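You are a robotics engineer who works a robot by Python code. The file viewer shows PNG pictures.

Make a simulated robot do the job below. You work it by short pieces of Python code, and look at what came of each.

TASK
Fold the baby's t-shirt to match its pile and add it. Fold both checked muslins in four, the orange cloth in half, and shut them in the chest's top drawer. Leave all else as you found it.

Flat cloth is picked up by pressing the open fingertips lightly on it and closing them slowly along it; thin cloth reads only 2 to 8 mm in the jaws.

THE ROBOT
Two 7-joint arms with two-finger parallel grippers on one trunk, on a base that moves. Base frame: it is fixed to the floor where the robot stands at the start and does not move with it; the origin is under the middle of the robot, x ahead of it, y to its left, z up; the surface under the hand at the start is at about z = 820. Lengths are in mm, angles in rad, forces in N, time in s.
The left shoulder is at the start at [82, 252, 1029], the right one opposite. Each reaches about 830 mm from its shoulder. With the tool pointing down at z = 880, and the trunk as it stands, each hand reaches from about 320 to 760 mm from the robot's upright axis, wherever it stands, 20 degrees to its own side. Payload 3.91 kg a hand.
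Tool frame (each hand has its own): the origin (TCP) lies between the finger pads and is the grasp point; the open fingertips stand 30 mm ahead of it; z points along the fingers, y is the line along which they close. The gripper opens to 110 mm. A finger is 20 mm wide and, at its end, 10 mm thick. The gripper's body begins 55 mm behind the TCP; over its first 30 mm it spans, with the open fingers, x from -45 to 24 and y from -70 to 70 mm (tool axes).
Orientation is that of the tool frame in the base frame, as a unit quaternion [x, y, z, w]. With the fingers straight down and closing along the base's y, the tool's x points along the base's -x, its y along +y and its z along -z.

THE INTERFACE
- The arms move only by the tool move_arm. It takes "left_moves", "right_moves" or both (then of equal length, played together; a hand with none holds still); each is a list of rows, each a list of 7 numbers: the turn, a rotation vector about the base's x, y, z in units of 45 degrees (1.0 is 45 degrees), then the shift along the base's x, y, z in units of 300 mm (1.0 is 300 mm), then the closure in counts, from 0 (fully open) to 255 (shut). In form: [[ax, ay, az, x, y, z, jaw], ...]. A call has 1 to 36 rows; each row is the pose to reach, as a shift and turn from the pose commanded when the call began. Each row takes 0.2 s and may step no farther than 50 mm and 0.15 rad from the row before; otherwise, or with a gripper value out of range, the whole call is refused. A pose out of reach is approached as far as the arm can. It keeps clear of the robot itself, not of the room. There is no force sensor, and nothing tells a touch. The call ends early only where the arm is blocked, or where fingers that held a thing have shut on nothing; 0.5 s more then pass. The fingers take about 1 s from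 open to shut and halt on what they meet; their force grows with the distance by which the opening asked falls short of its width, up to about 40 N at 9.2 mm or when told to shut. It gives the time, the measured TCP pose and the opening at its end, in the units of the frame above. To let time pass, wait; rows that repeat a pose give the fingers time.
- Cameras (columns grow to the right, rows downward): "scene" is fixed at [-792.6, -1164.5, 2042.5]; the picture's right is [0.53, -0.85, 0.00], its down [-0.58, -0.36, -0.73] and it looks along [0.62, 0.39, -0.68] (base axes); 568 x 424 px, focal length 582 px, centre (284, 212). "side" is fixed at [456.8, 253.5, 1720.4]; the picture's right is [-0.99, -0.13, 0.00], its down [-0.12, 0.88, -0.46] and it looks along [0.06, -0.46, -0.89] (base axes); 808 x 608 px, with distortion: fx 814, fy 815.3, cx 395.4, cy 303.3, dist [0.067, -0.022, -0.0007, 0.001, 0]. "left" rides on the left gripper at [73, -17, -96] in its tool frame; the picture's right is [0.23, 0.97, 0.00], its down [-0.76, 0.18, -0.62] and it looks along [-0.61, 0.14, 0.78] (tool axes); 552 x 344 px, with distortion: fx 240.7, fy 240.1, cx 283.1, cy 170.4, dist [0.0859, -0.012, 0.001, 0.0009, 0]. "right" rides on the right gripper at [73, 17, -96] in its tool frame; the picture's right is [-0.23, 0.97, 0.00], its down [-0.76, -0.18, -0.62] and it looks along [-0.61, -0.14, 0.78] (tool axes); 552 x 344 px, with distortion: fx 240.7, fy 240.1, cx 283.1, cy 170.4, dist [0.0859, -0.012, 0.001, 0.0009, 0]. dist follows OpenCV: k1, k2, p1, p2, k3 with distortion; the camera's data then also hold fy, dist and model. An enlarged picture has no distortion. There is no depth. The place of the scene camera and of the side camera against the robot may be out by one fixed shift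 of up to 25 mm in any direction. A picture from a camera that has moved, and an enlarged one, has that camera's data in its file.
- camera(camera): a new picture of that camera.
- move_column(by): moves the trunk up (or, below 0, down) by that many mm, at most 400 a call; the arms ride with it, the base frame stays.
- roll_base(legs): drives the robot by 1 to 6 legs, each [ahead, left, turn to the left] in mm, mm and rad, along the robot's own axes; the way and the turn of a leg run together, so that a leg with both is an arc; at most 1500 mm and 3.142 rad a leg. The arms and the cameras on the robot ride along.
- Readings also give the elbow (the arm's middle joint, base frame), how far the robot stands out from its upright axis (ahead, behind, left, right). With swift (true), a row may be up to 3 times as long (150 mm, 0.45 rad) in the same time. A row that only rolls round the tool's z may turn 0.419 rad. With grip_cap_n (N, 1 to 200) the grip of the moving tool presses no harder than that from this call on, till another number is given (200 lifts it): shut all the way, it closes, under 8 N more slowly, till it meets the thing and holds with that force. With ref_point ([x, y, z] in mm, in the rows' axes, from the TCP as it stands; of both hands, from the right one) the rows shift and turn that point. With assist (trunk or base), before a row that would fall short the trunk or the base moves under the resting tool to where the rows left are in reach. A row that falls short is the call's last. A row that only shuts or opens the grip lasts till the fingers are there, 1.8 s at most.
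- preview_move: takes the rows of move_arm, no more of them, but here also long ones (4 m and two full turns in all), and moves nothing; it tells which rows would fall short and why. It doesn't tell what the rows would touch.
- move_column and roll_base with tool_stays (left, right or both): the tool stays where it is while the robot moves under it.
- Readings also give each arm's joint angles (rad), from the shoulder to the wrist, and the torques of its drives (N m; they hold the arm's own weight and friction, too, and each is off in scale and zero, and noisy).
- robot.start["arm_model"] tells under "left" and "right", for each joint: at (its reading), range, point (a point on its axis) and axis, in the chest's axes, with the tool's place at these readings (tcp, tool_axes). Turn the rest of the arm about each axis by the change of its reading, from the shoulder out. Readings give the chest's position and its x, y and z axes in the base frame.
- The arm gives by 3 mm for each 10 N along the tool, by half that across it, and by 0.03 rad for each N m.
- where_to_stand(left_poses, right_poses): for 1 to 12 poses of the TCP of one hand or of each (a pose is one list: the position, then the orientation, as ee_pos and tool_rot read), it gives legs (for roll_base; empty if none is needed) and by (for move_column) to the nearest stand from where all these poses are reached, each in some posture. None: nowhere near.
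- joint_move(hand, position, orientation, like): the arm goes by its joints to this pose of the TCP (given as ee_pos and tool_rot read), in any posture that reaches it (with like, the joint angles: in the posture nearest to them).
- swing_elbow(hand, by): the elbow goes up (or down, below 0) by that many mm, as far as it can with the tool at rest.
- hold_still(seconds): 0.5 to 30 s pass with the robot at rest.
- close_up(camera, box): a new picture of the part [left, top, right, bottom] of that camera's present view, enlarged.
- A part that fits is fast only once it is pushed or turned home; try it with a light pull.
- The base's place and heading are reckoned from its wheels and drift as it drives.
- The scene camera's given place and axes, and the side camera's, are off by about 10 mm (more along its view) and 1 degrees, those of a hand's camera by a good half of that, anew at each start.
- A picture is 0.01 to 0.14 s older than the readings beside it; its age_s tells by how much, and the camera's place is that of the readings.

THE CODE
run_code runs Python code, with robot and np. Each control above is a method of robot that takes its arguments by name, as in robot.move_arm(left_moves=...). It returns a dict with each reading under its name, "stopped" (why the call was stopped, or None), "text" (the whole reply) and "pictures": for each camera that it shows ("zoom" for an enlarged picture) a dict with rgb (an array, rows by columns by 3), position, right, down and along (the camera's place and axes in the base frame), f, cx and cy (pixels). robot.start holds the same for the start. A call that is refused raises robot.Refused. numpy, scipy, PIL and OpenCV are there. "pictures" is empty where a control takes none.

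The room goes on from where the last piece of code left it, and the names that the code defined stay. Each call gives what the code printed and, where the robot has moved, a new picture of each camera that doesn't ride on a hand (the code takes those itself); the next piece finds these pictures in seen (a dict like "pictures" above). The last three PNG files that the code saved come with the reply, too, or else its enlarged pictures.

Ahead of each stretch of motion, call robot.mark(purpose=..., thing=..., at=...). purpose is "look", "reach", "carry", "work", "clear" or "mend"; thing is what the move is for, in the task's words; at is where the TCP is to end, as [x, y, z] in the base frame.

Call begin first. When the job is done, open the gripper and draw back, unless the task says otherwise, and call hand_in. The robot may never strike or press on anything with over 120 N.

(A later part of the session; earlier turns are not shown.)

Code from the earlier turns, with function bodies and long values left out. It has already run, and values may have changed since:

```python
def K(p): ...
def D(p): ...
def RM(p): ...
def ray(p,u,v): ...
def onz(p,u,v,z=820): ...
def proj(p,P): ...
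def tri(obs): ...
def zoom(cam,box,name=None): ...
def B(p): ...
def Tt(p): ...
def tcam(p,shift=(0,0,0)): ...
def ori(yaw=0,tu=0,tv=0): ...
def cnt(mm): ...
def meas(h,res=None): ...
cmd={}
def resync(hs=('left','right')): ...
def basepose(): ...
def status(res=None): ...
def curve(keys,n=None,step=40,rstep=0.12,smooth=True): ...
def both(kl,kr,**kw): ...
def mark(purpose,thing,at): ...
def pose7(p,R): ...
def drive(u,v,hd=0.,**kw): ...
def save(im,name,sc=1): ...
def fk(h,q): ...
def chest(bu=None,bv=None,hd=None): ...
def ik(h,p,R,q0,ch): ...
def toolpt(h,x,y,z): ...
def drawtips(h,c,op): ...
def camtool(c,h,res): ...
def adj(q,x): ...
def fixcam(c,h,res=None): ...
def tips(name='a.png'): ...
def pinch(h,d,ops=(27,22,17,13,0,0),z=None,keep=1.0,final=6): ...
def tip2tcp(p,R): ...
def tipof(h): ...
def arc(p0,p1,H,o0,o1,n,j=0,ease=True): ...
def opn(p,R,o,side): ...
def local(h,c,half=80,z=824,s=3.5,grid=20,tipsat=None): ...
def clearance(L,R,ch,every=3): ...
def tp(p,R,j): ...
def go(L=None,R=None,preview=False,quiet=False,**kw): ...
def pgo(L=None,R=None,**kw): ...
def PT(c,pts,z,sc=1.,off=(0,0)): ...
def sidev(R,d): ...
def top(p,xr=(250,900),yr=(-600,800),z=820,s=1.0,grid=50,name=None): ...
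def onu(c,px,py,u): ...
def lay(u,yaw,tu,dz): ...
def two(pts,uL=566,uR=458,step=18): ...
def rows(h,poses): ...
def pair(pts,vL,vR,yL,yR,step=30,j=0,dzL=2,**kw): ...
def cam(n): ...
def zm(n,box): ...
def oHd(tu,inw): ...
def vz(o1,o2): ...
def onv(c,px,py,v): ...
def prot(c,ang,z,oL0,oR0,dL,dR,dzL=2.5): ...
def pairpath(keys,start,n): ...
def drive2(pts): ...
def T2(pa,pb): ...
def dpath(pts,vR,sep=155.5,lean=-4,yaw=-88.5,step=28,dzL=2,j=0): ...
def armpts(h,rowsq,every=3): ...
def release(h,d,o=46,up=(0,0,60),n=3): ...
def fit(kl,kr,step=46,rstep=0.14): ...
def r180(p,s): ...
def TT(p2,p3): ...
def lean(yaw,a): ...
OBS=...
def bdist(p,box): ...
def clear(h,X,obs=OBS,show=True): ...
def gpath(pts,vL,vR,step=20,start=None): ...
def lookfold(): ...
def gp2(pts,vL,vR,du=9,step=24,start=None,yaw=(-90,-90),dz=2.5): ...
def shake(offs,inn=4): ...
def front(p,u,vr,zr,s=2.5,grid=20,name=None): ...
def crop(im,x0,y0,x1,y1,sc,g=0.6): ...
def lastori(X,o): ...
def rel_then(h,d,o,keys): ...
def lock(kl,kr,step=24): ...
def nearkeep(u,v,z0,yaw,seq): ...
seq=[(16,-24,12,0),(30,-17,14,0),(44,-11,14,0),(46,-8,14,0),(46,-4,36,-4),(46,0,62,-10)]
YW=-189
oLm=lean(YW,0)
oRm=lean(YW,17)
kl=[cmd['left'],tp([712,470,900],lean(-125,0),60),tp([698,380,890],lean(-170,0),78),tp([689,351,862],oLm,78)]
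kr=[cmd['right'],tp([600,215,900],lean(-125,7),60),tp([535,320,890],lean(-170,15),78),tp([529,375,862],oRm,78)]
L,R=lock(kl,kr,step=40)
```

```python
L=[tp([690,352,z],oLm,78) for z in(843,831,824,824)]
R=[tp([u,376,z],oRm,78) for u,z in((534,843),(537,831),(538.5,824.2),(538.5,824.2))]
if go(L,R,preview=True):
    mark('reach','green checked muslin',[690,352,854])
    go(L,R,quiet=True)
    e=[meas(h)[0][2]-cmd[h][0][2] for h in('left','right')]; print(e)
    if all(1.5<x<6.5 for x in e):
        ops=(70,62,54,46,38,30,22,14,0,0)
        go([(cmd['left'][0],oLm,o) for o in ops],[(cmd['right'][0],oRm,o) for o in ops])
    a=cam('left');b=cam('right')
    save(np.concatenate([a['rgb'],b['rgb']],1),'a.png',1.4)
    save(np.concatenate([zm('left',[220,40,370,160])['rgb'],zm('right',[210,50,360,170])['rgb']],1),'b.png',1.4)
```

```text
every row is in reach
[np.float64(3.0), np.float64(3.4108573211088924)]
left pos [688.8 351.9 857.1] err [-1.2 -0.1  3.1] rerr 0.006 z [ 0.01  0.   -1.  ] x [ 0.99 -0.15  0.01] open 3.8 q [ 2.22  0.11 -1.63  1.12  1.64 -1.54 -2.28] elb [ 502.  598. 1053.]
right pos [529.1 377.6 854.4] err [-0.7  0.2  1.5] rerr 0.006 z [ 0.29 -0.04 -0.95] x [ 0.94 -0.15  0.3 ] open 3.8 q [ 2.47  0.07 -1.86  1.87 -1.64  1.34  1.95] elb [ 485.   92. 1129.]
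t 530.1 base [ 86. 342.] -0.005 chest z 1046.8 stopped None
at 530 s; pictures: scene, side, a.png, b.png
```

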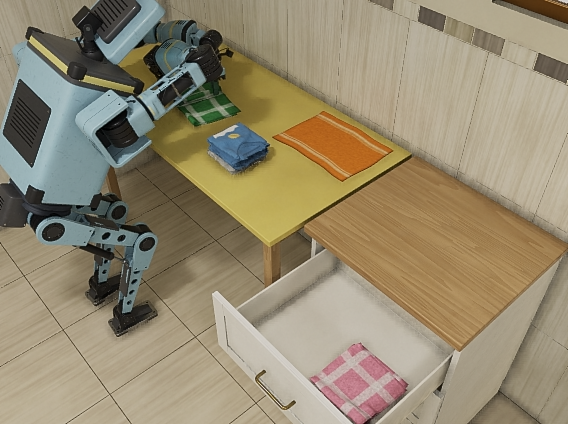

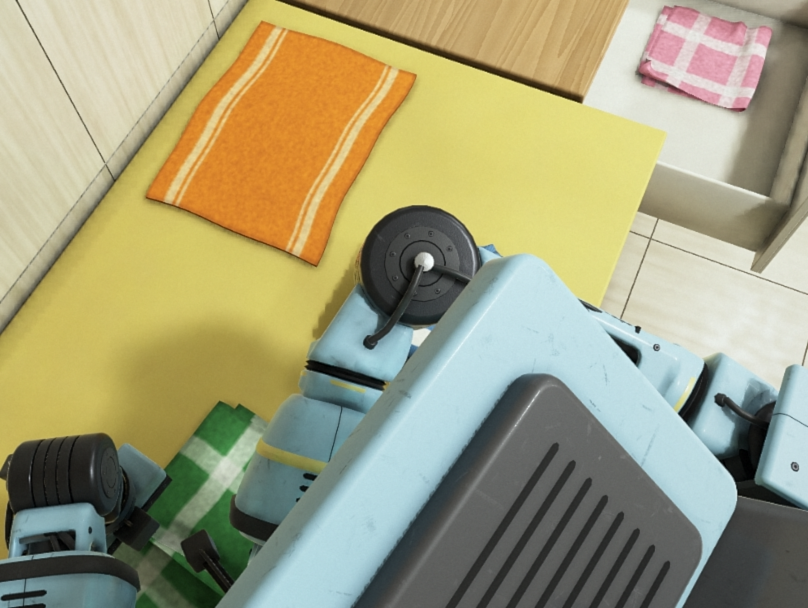

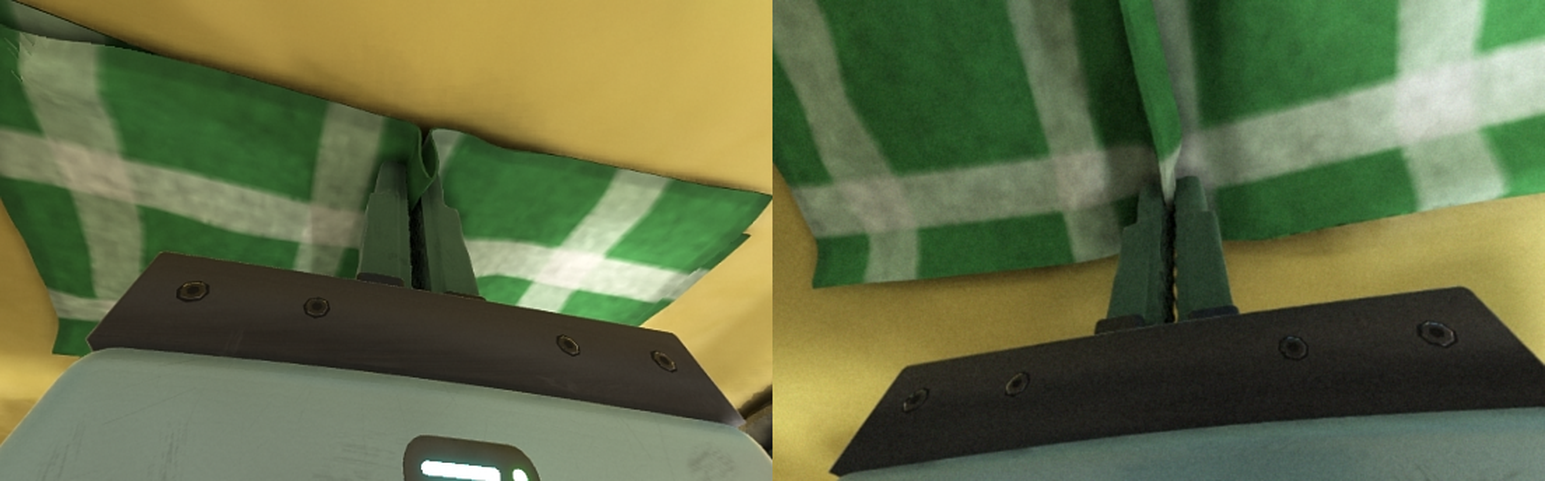

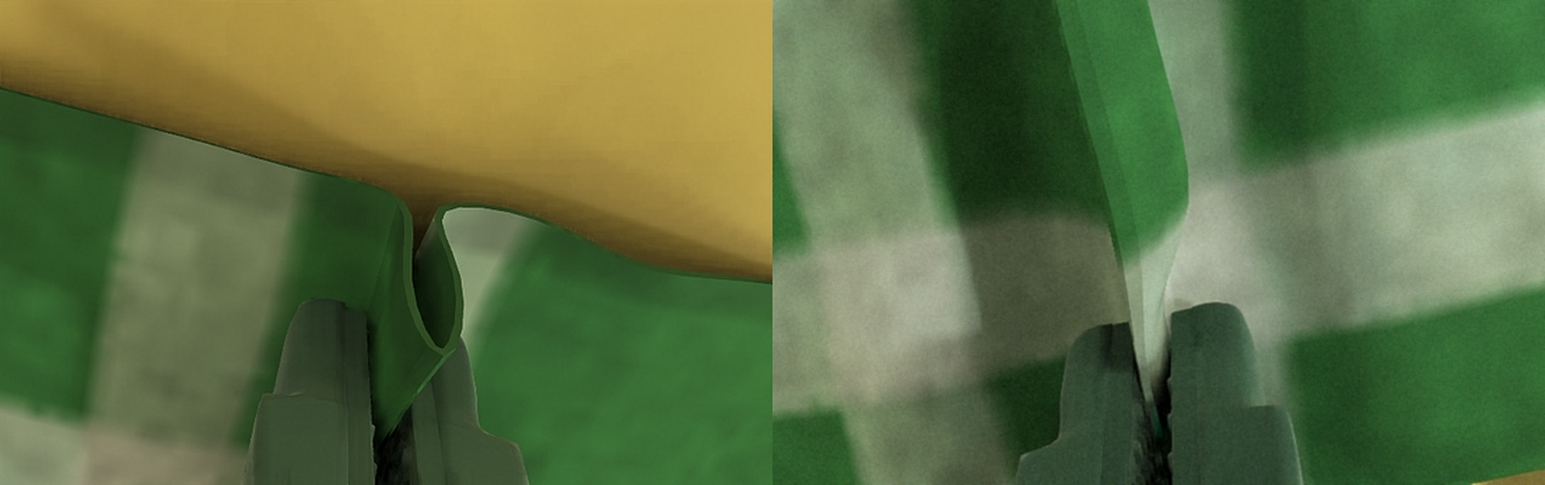

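```python
tl=tipof('left'); tr=tipof('right'); c0=(tl[:2]+tr[:2])/2
dL=np.r_[tl[:2]-c0,0]; dR=np.r_[tr[:2]-c0,0]
A=pairpath([((612,364),0,900),((602,361),8,975),((580,354),45,1018),((552,344),99,1030)],(c0,0,824),None)
X=[prot(a[:2],a[2],a[3],oLm,oRm,dL,dR,dzL=min(2.5,(a[3]-824)/20)) for a in A]
L=[x[0] for x in X]; R=[x[1] for x in X]; print(len(L))
if go(L,R,preview=True):
    mark('work','green checked muslin',L[-1][0])
    go(L,R)
    a=cam('left');b=cam('right')
    save(np.concatenate([a['rgb'],b['rgb']],1),'a.png',1.4)
    save(zm('scene',[130,20,260,130]),'c.png',1.8); print(tipof('left'),tipof('right'))
```

```text
21
every row is in reach
left pos [ 550.5  419.3 1063.4] err [-1.5 -1.4  0.9] rerr 0.009 z [ 0.01 -0.01 -1.  ] x [-0.    1.   -0.01] open 3.8 q [ 2.69  0.43 -1.58  1.68  2.07 -1.71 -0.28] elb [ 441.  703. 1193.]
right pos [ 551.3  259.8 1058.6] err [-0.7  1.3 -0.1] rerr 0.010 z [-0.01  0.3  -0.95] x [-0.    0.95  0.3 ] open 3.5 q [ 2.44  0.56 -1.3   1.77 -1.15  1.63 -0.26] elb [ 447.  -64. 1125.]
t 534.8 base [ 86. 342.] -0.005 chest z 1045.9 stopped None
[ 552.00234936  420.69460538 1032.5       ] [ 551.99765064  267.30539462 1030.        ]
at 536 s; pictures: scene, side, a.png, c.png
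```

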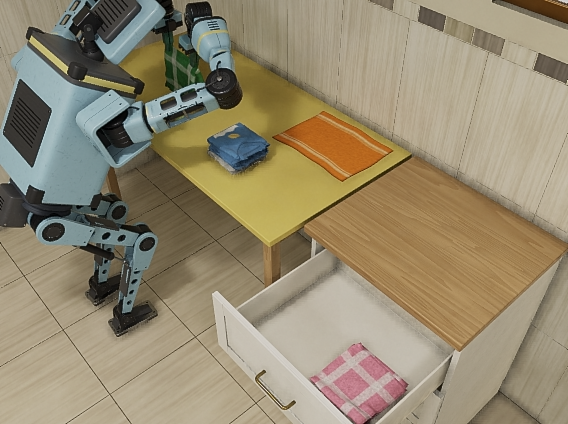

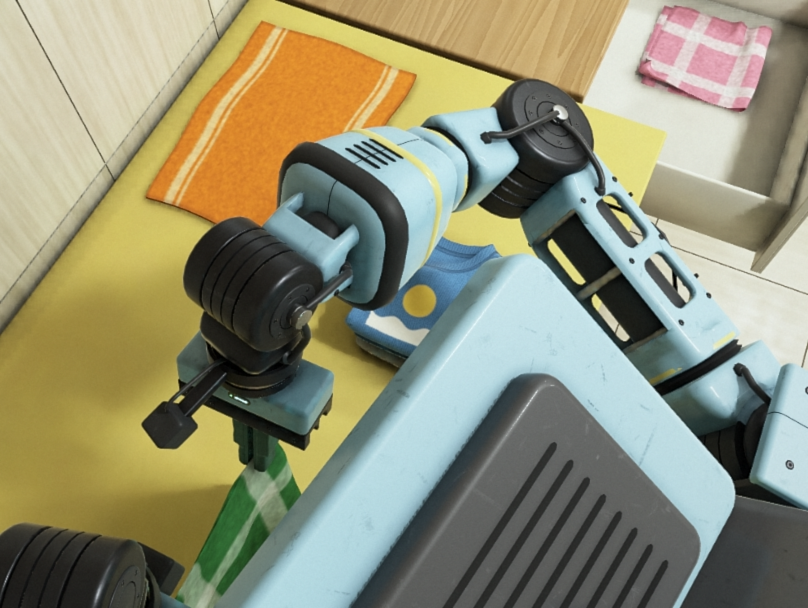

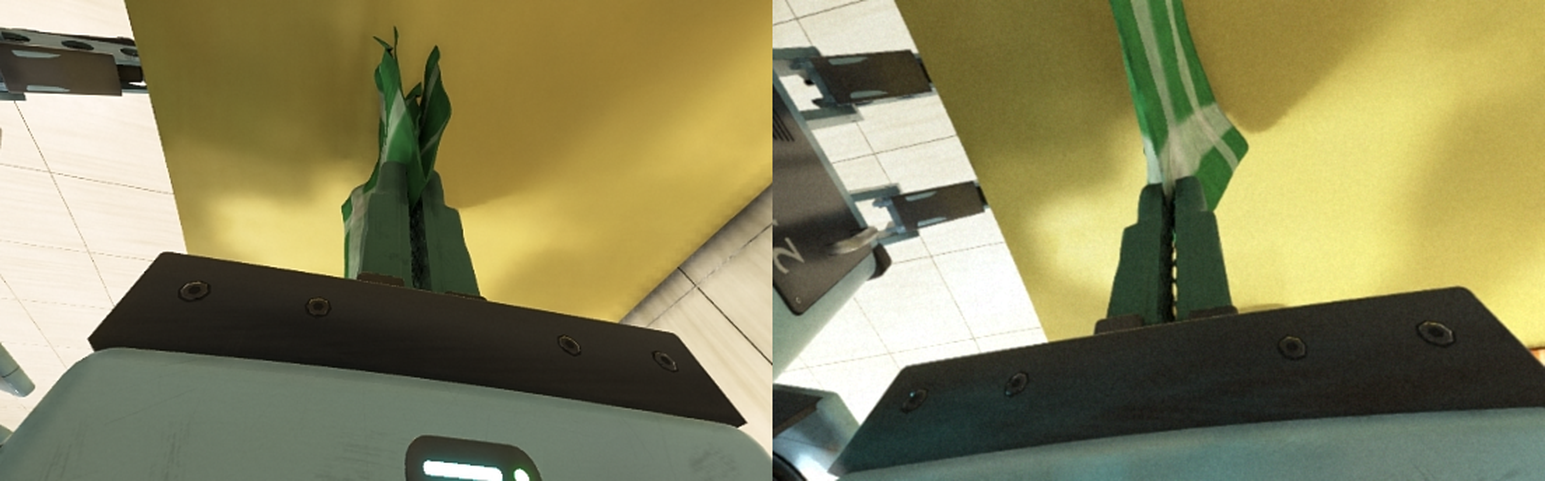

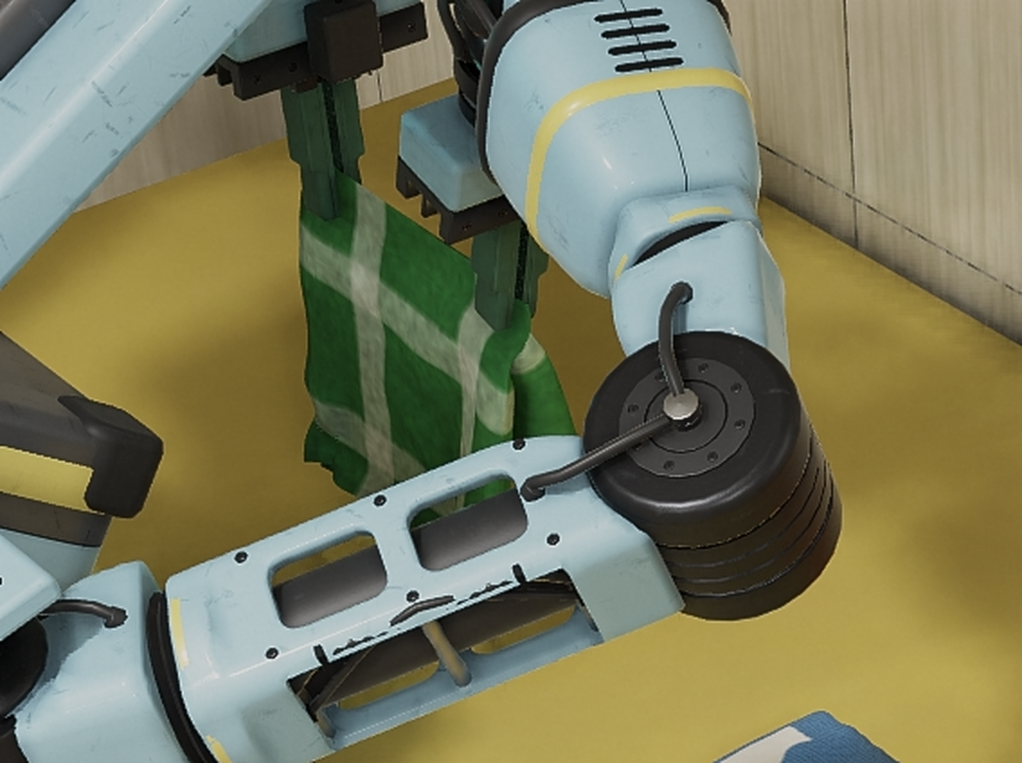

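```python
mark('carry','green checked muslin',[221,-518,1062])
drive2([(-245,60),(-245,-596)])
print(tipof('left'),tipof('right'))
a=cam('left');b=cam('right')
save(np.concatenate([a['rgb'],b['rgb']],1),'a.png',1.4)
i1=top(a,xr=(80,620),yr=(-1000,-400),z=579,s=1.2,grid=50); i2=top(b,xr=(80,620),yr=(-1000,-400),z=579,s=1.2,grid=50)
save(np.concatenate([i1,i2],1),'b.png')
save(zm('side',[560,0,808,250]),'c.png',1.3)
```

```text
left pos [ 211.8 -509.4 1062.8] err [0. 0. 0.] rerr 0.000 z [ 0.   -0.01 -1.  ] x [-0.    1.   -0.01] open 3.8 q [ 2.69  0.43 -1.58  1.68  2.07 -1.71 -0.28] elb [ 102. -225. 1193.]
right pos [ 212.4 -668.8 1058.2] err [0. 0. 0.] rerr 0.000 z [-0.01  0.3  -0.95] x [-0.    0.95  0.3 ] open 3.5 q [ 2.44  0.56 -1.3   1.77 -1.15  1.63 -0.26] elb [ 108. -992. 1125.]
t 545.0 base [-257. -588.] -0.008 chest z 1046.0 stopped None
[ 211.7760174  -509.60880624 1032.80048   ] [ 212.13355255 -659.71623706 1029.59392025]
at 546 s; pictures: scene, side, a.png, b.png, c.png
```

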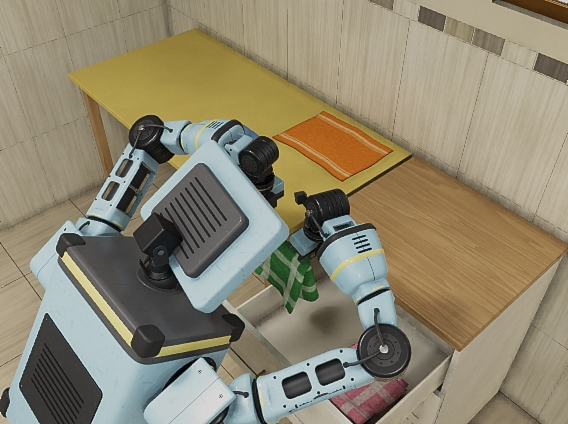

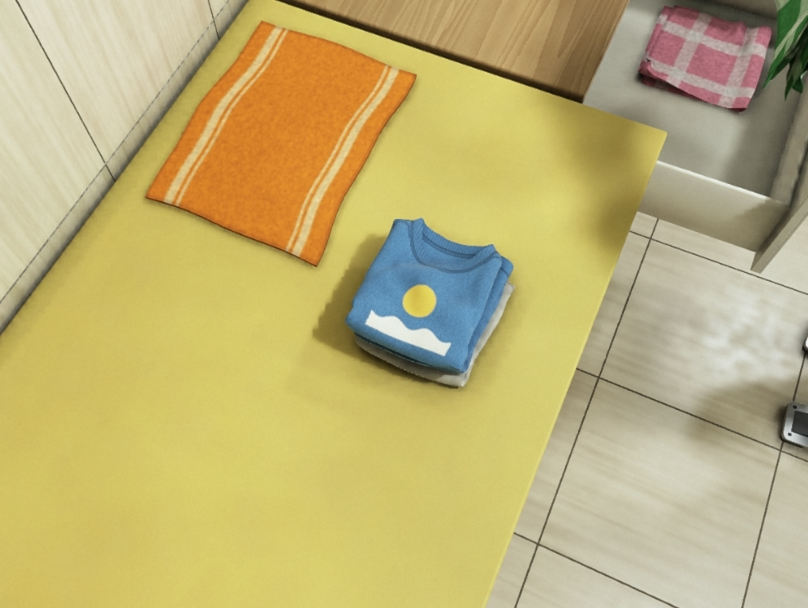

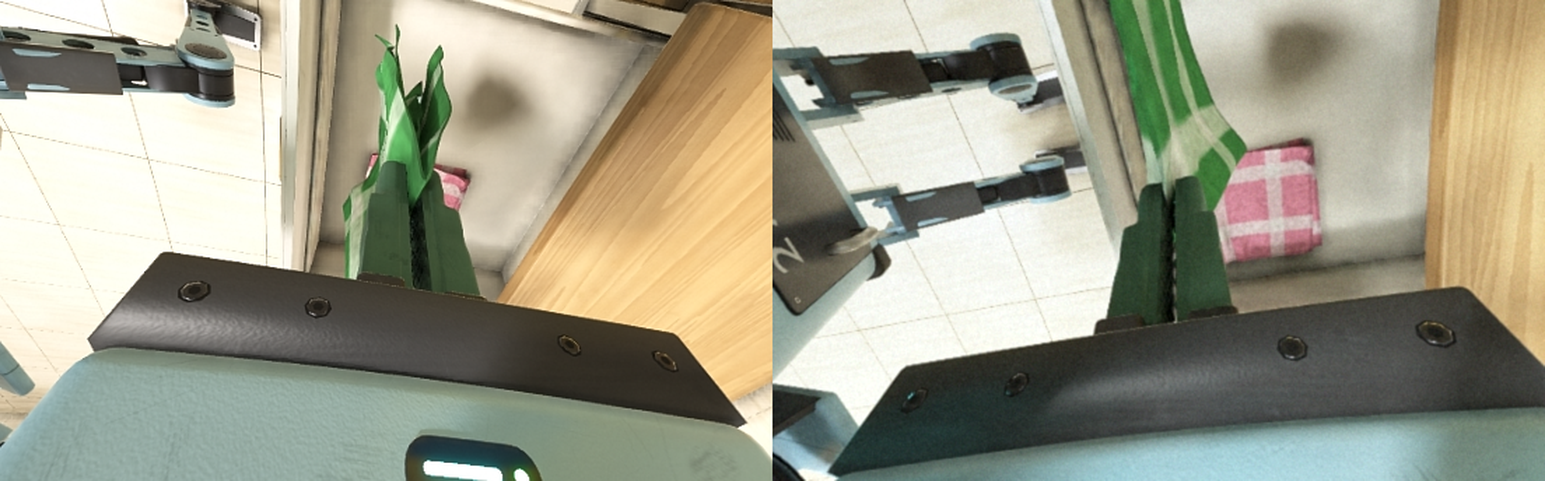

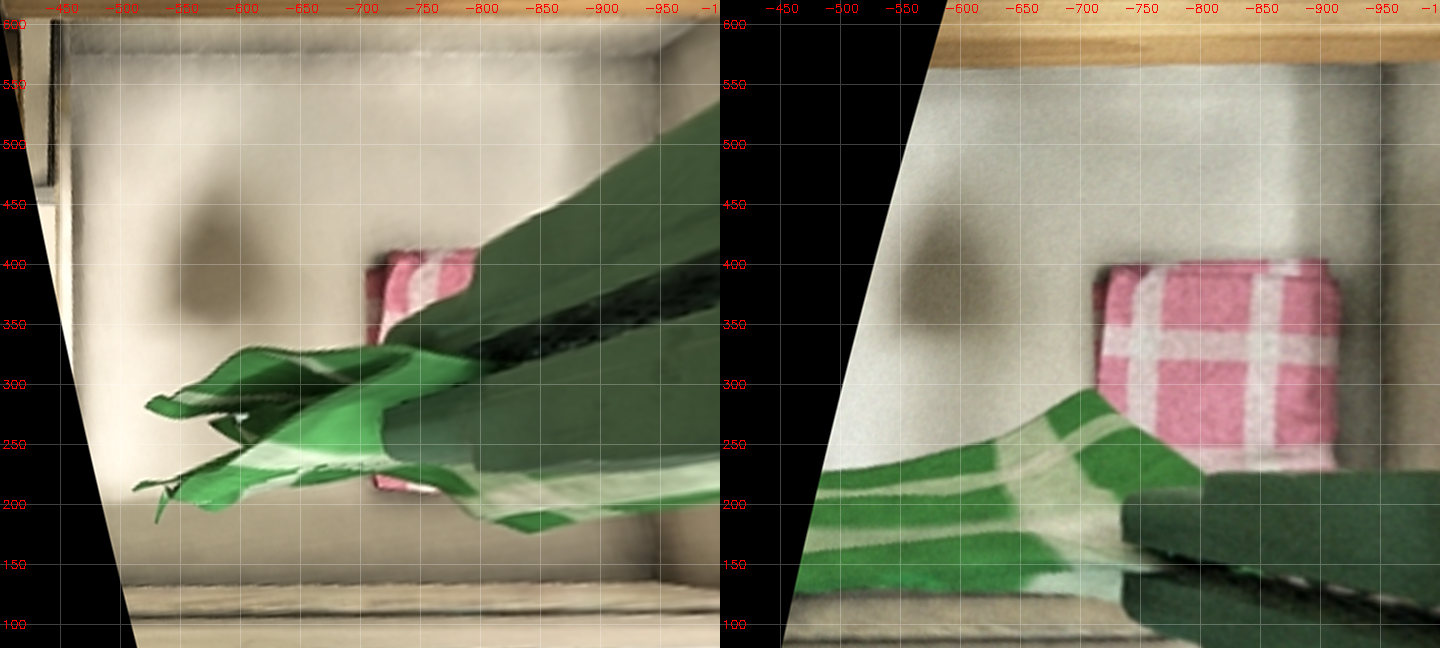

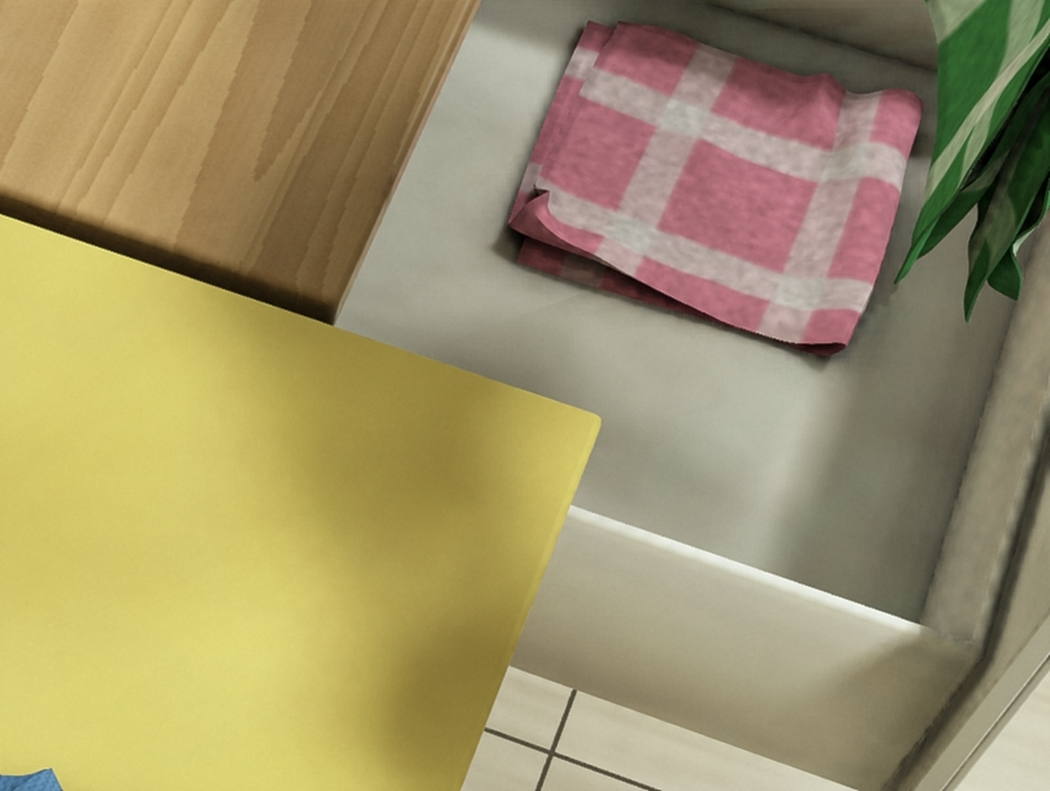

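```python
print(OBS)
OB2={k:tuple(np.array(x,float)+np.array(s) for x,s in zip(v,([-5,-5],[8,8],[0,0]))) if len(v)==3 else v for k,v in OBS.items()}
pts=[(207,880,-12,0,17),(192,764,-24,0,17),(220,738,-24,1,17),(260,715,-20,5,17),(305,685,-9,11,18),(350,640,3,16,19),(395,594,12,18,20)]
L1,R1=gpath(pts[:2],-512,-664,step=36)
L2,R2=gpath(pts[2:],-512,-664,step=20,start={'left':L1[-1],'right':R1[-1]})
print(len(L1),len(L2)); go(L1+L2,R1+R2,preview=True)
```

```text
{'table': ((320, -415, 790), (955, 850, 820)), 'chesttop': ((445, -1000, 790), (960, -435, 823)), 'panel': ((90, -990, 560), (112, -448, 792)), 'fwall': ((110, -975, 560), (138, -452, 700)), 'lwall': ((110, -468, 560), (580, -452, 702)), 'rwall': ((110, -978, 560), (580, -960, 702)), 'chestL': ((460, -450, 0), (960, -432, 800)), 'chestR': ((460, -1000, 0), (960, -980, 800)), 'pile': ((430, -140, 820), (590, 50, 878))}
8 13
every row is in reach
at 546 s; pictures: scene, side
```

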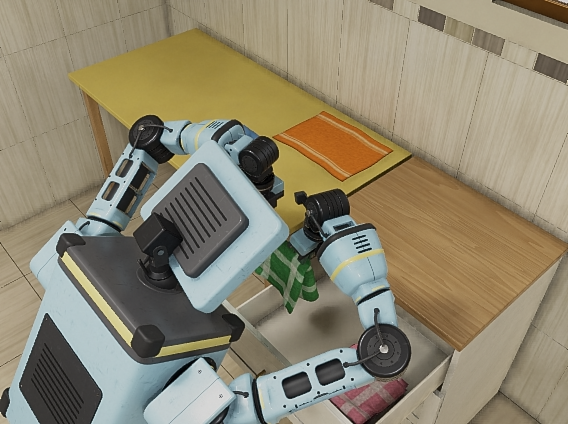

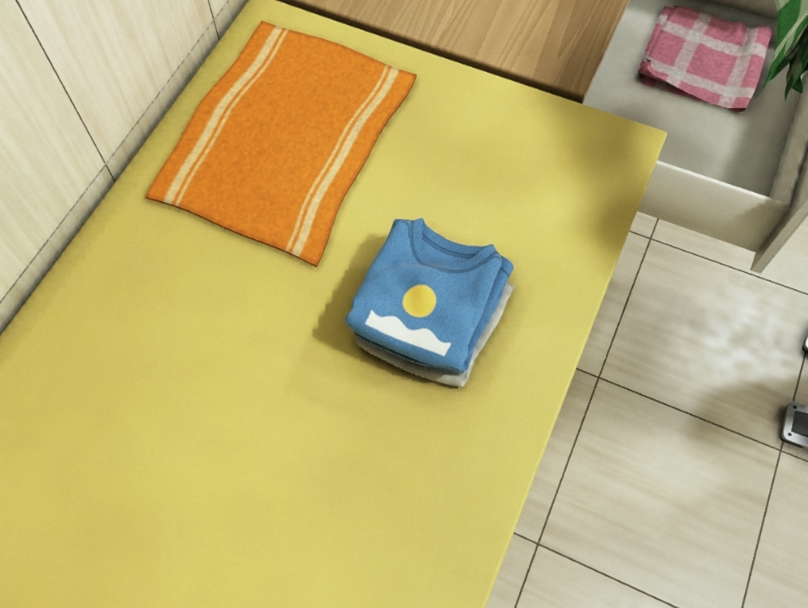

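```python
OB2={k:(np.array(v[0])+[-5,8,0],np.array(v[1])+[-5,8,0]) for k,v in OBS.items()}
L1,R1=gpath(pts[:2],-512,-665,step=36)
L2,R2=gpath(pts[2:],-512,-665,step=20,start={'left':L1[-1],'right':R1[-1]})
bl=clear('left',L1+L2,OB2); br=clear('right',R1+R2,OB2)
if min([v[0] for v in list(bl.values())+list(br.values())]+[99])>6 and go(L1+L2,R1+R2,preview=True):
    mark('carry','green checked muslin',L2[-1][0])
    go(L1+L2,R1+R2)
    a=cam('left');b=cam('right')
    save(np.concatenate([a['rgb'],b['rgb']],1),'a.png',1.4)
    save(zm('side',[560,0,808,250]),'c.png',1.3)
```

```text
left [((14, 20), ('cam', 'lwall')), ((23, 18), ('body', 'chesttop')), ((27, 20), ('j6', 'chesttop')), ((34, 13), ('cam', 'table')), ((39, 19), ('j7', 'chesttop')), ((43, 19), ('fat', 'table'))]
right [((26, 17), ('body', 'chesttop')), ((28, 20), ('j6', 'chesttop')), ((42, 19), ('j7', 'chesttop')), ((42, 20), ('elb', 'panel'))]
every row is in reach
left pos [ 388.9 -522.3  626.6] err [-1.  -1.1  2.7] rerr 0.005 z [ 0.2   0.3  -0.93] x [-0.04  0.95  0.3 ] open 3.8 q [ 1.92 -0.11 -2.08  0.7   1.4  -1.2  -0.58] elb [ 144. -399.  943.]
right pos [ 387.7 -674.   622.1] err [-1.2  1.2  0.6] rerr 0.002 z [ 0.2   0.34 -0.92] x [-0.04  0.94  0.34] open 3.5 q [ 1.75  0.32 -1.6   1.04 -1.7   0.85 -0.88] elb [ 122. -917.  903.]
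t 550.5 base [-257. -588.] -0.008 chest z 1046.4 stopped None
at 550 s; pictures: scene, side, a.png, c.png
```

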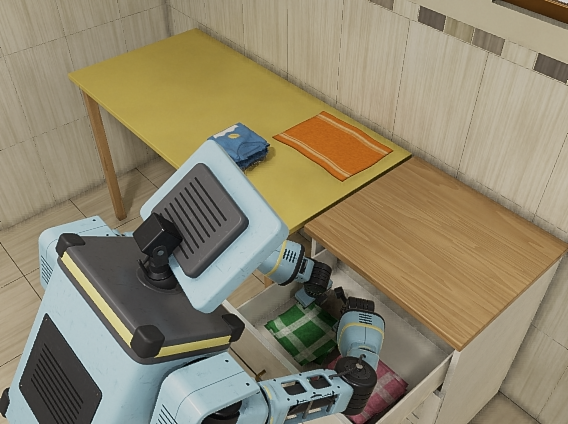

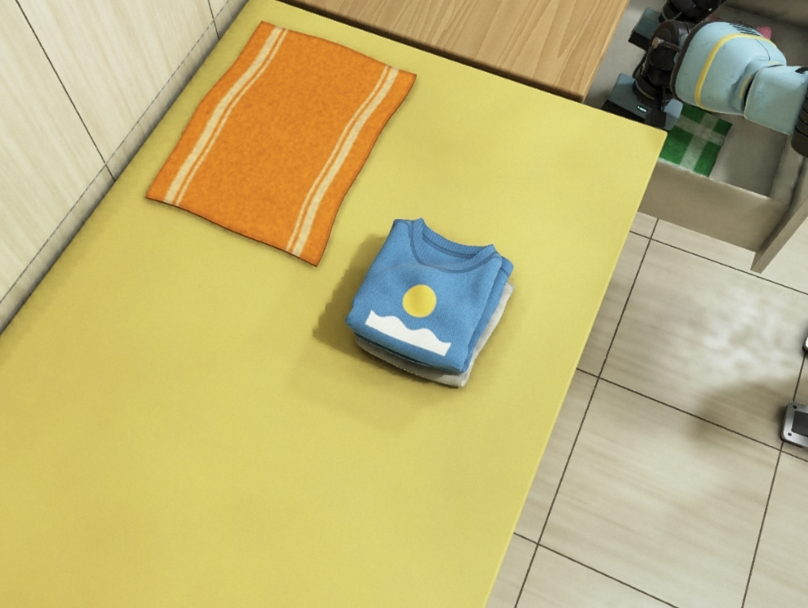

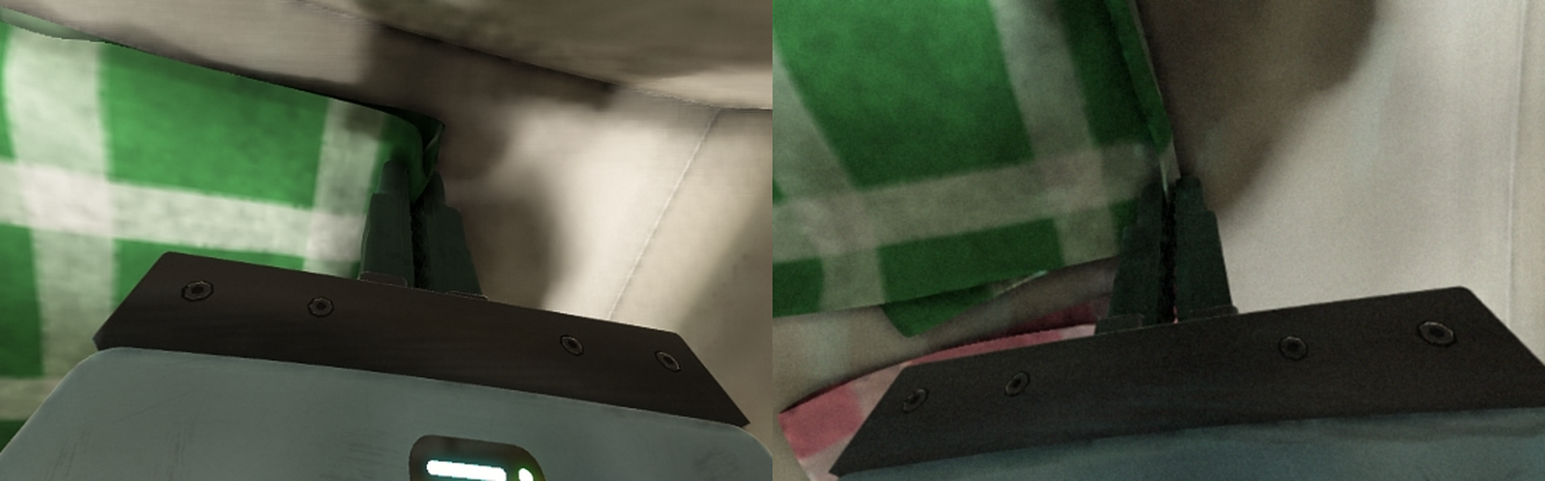

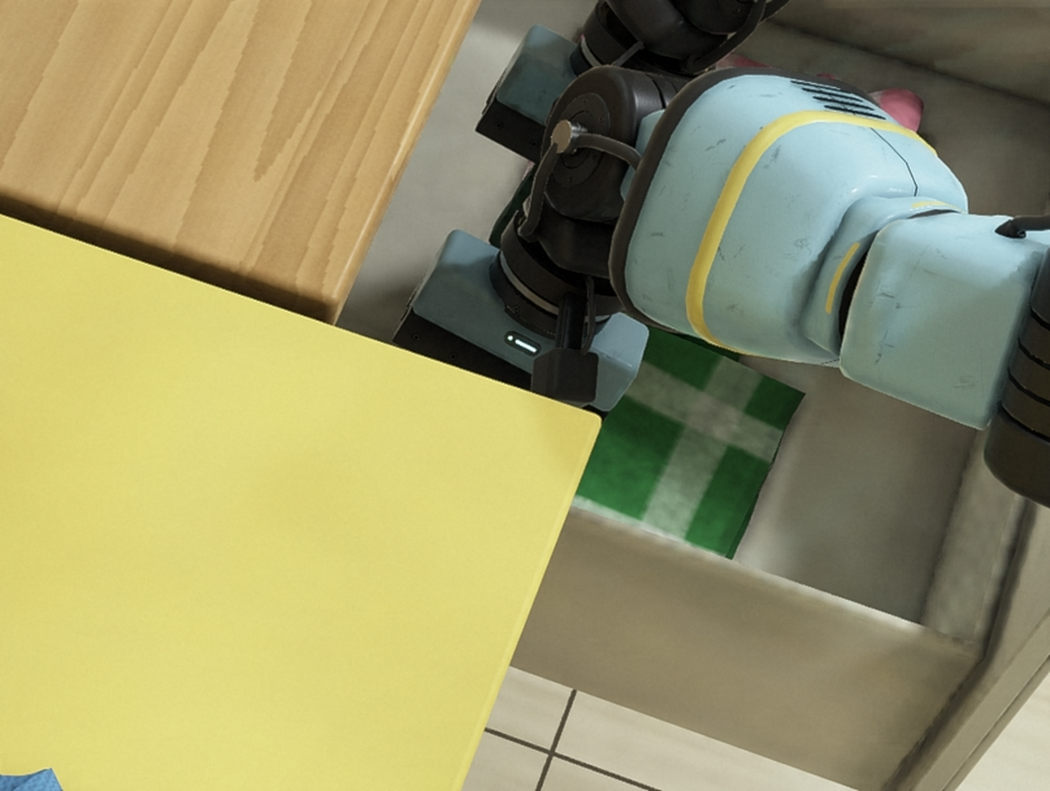

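```python
b=cam('right'); a=cam('left')
def gam(im,g=0.65): return ((im.astype(float)/255)**g*255).astype(np.uint8)
i2=gam(top(b,xr=(180,450),yr=(-760,-560),z=583,s=3,grid=20)); i1=gam(top(a,xr=(180,450),yr=(-640,-440),z=587,s=3,grid=20))
save(np.concatenate([i1,i2],1),'a.png')
save(gam(zm('right',[0,150,260,330])['rgb']),'b.png',2.2)
save(zm('scene',[250,280,370,380]),'c.png',2)
```

```text
at 550 s; pictures: a.png, b.png, c.png
```

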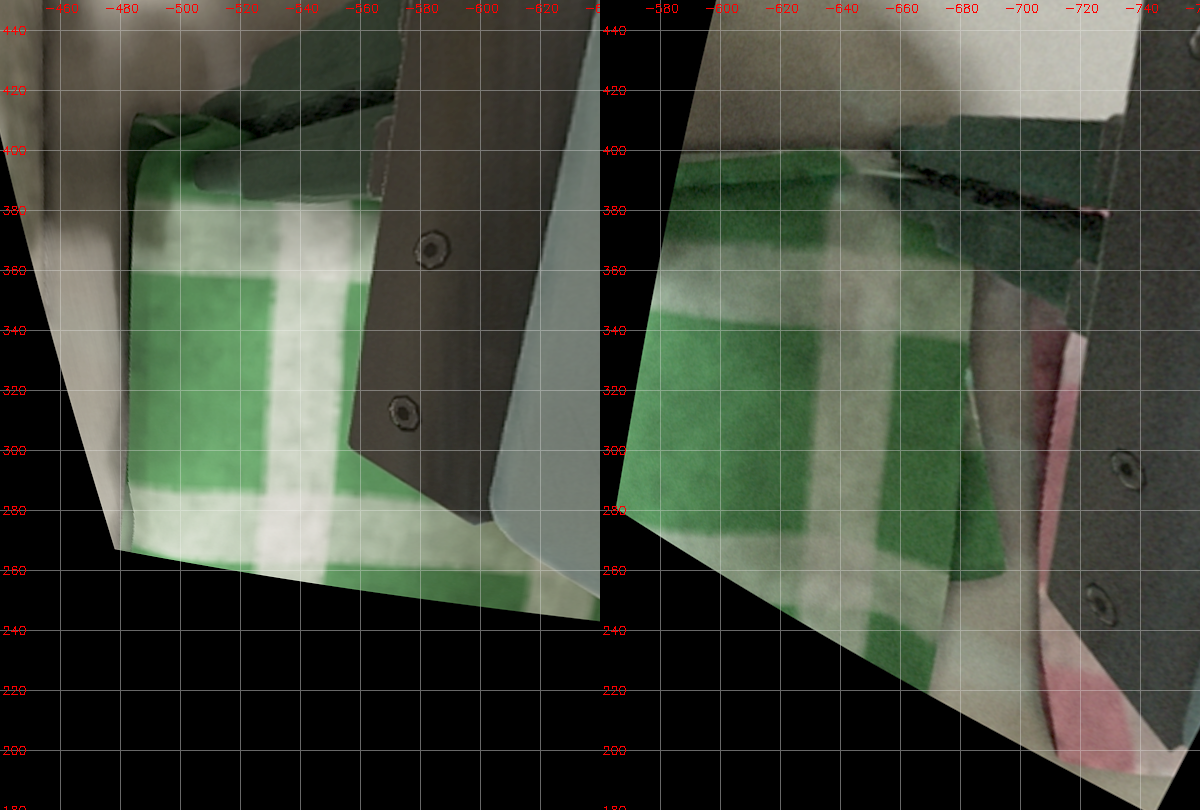

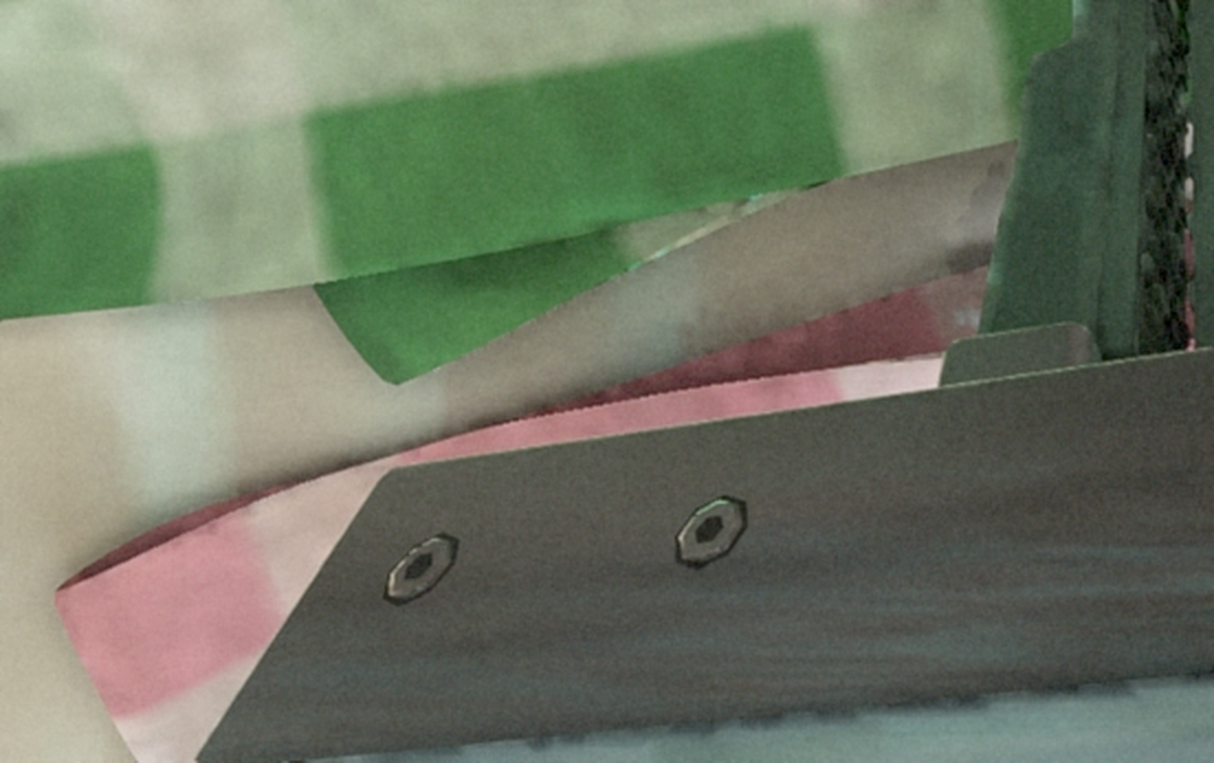

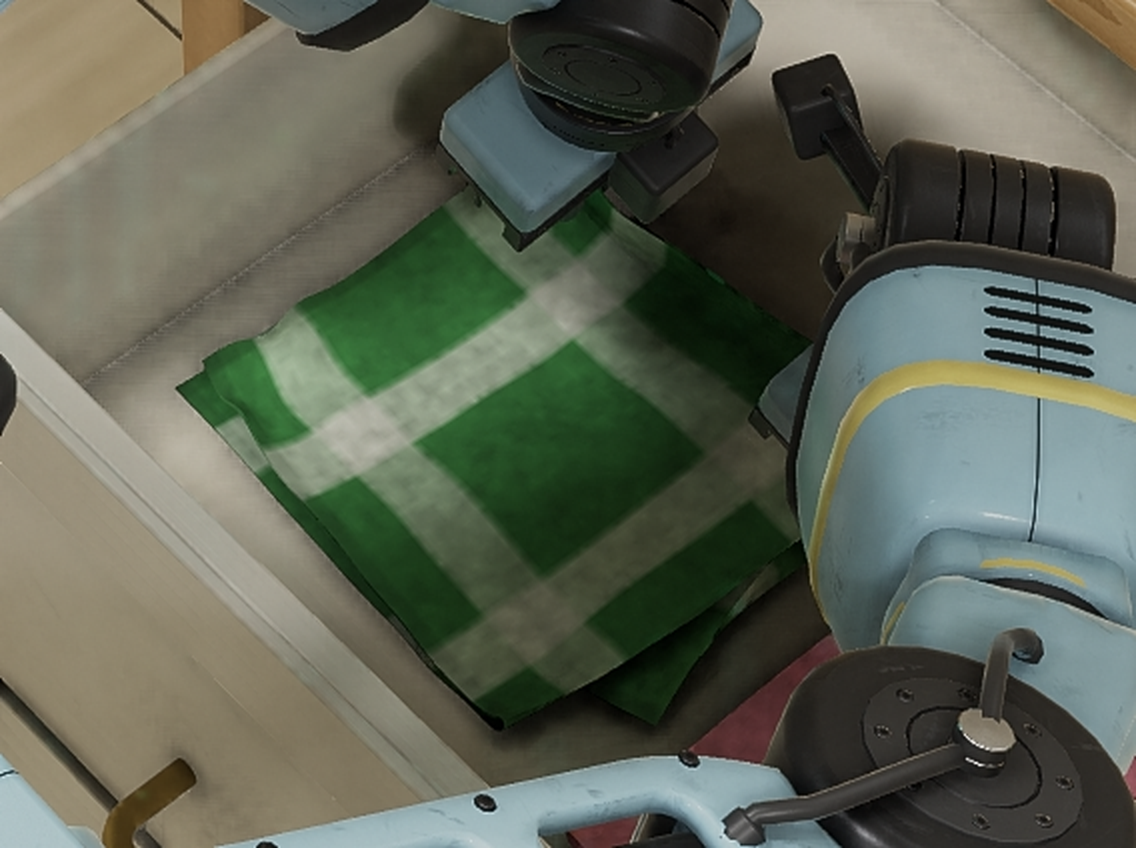

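```python
def relkeys(h,lv,dv):
    t=tipof(h); out=[]
    for o,tu,dz,du in [(18,14,2,0),(32,17,3,0),(46,20,5,0),(46,20,9,-3)]:
        Rr=ori(-90,tu,lv); out.append(tp(t+[du,0,dz]+Rr.apply([0,1,0])*(o-4)/2,Rr,o))
    return out
L=relkeys('left',18,0); R=relkeys('right',20,0)
kl=[L[-1],tp([385,-513,650],ori(-90,20,17),46),tp([320,-518,740],ori(-90,10,12),50),tp([270,-515,850],ori(-90,0,4),50),tp([250,-505,930],ori(-90,0,0),50)]
kr=[R[-1],tp([385,-670,648],ori(-90,20,20),46),tp([320,-690,738],ori(-90,10,15),50),tp([270,-700,848],ori(-90,0,8),50),tp([250,-705,928],ori(-90,0,4),50)]
l2,r2=lock(kl,kr,step=42); L+=l2; R+=r2
bl=clear('left',L,OB2); br=clear('right',R,OB2)
if min([v[0] for v in list(bl.values())+list(br.values())]+[99])>6 and go(L,R,preview=True):
    mark('clear','green checked muslin',L[-1][0])
    go(L,R)
    a=cam('left');b=cam('right')
    save(np.concatenate([a['rgb'],b['rgb']],1),'a.png',1.4)
    save(zm('scene',[250,280,420,410]),'b.png',2)
    save(zm('side',[560,0,808,250]),'c.png',1.3)
```

```text
left [((16, 0), ('cam', 'lwall')), ((22, 3), ('body', 'chesttop')), ((27, 0), ('j6', 'chesttop')), ((37, 0), ('j7', 'chesttop')), ((43, 1), ('fat', 'table'))]
right [((25, 3), ('body', 'chesttop')), ((28, 0), ('j6', 'chesttop')), ((40, 0), ('j7', 'chesttop')), ((42, 0), ('elb', 'panel'))]
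every row is in reach
left pos [ 249.8 -504.7  960.1] err [-0.2  0.3  0.1] rerr 0.002 z [ 0.  0. -1.] x [0. 1. 0.] open 50.0 q [ 2.57  0.43 -1.75  1.7   1.93 -1.52 -0.34] elb [ 121. -224. 1154.]
right pos [ 250.  -707.   958.8] err [-0.   0.1  0.9] rerr 0.006 z [ 0.01  0.07 -1.  ] x [0.   1.   0.07] open 50.0 q [ 2.35  0.56 -1.48  1.76 -1.35  1.66 -0.36] elb [ 115. -993. 1094.]
t 553.5 base [-257. -588.] -0.008 chest z 1046.1 stopped None
at 553 s; pictures: scene, side, a.png, b.png, c.png
```

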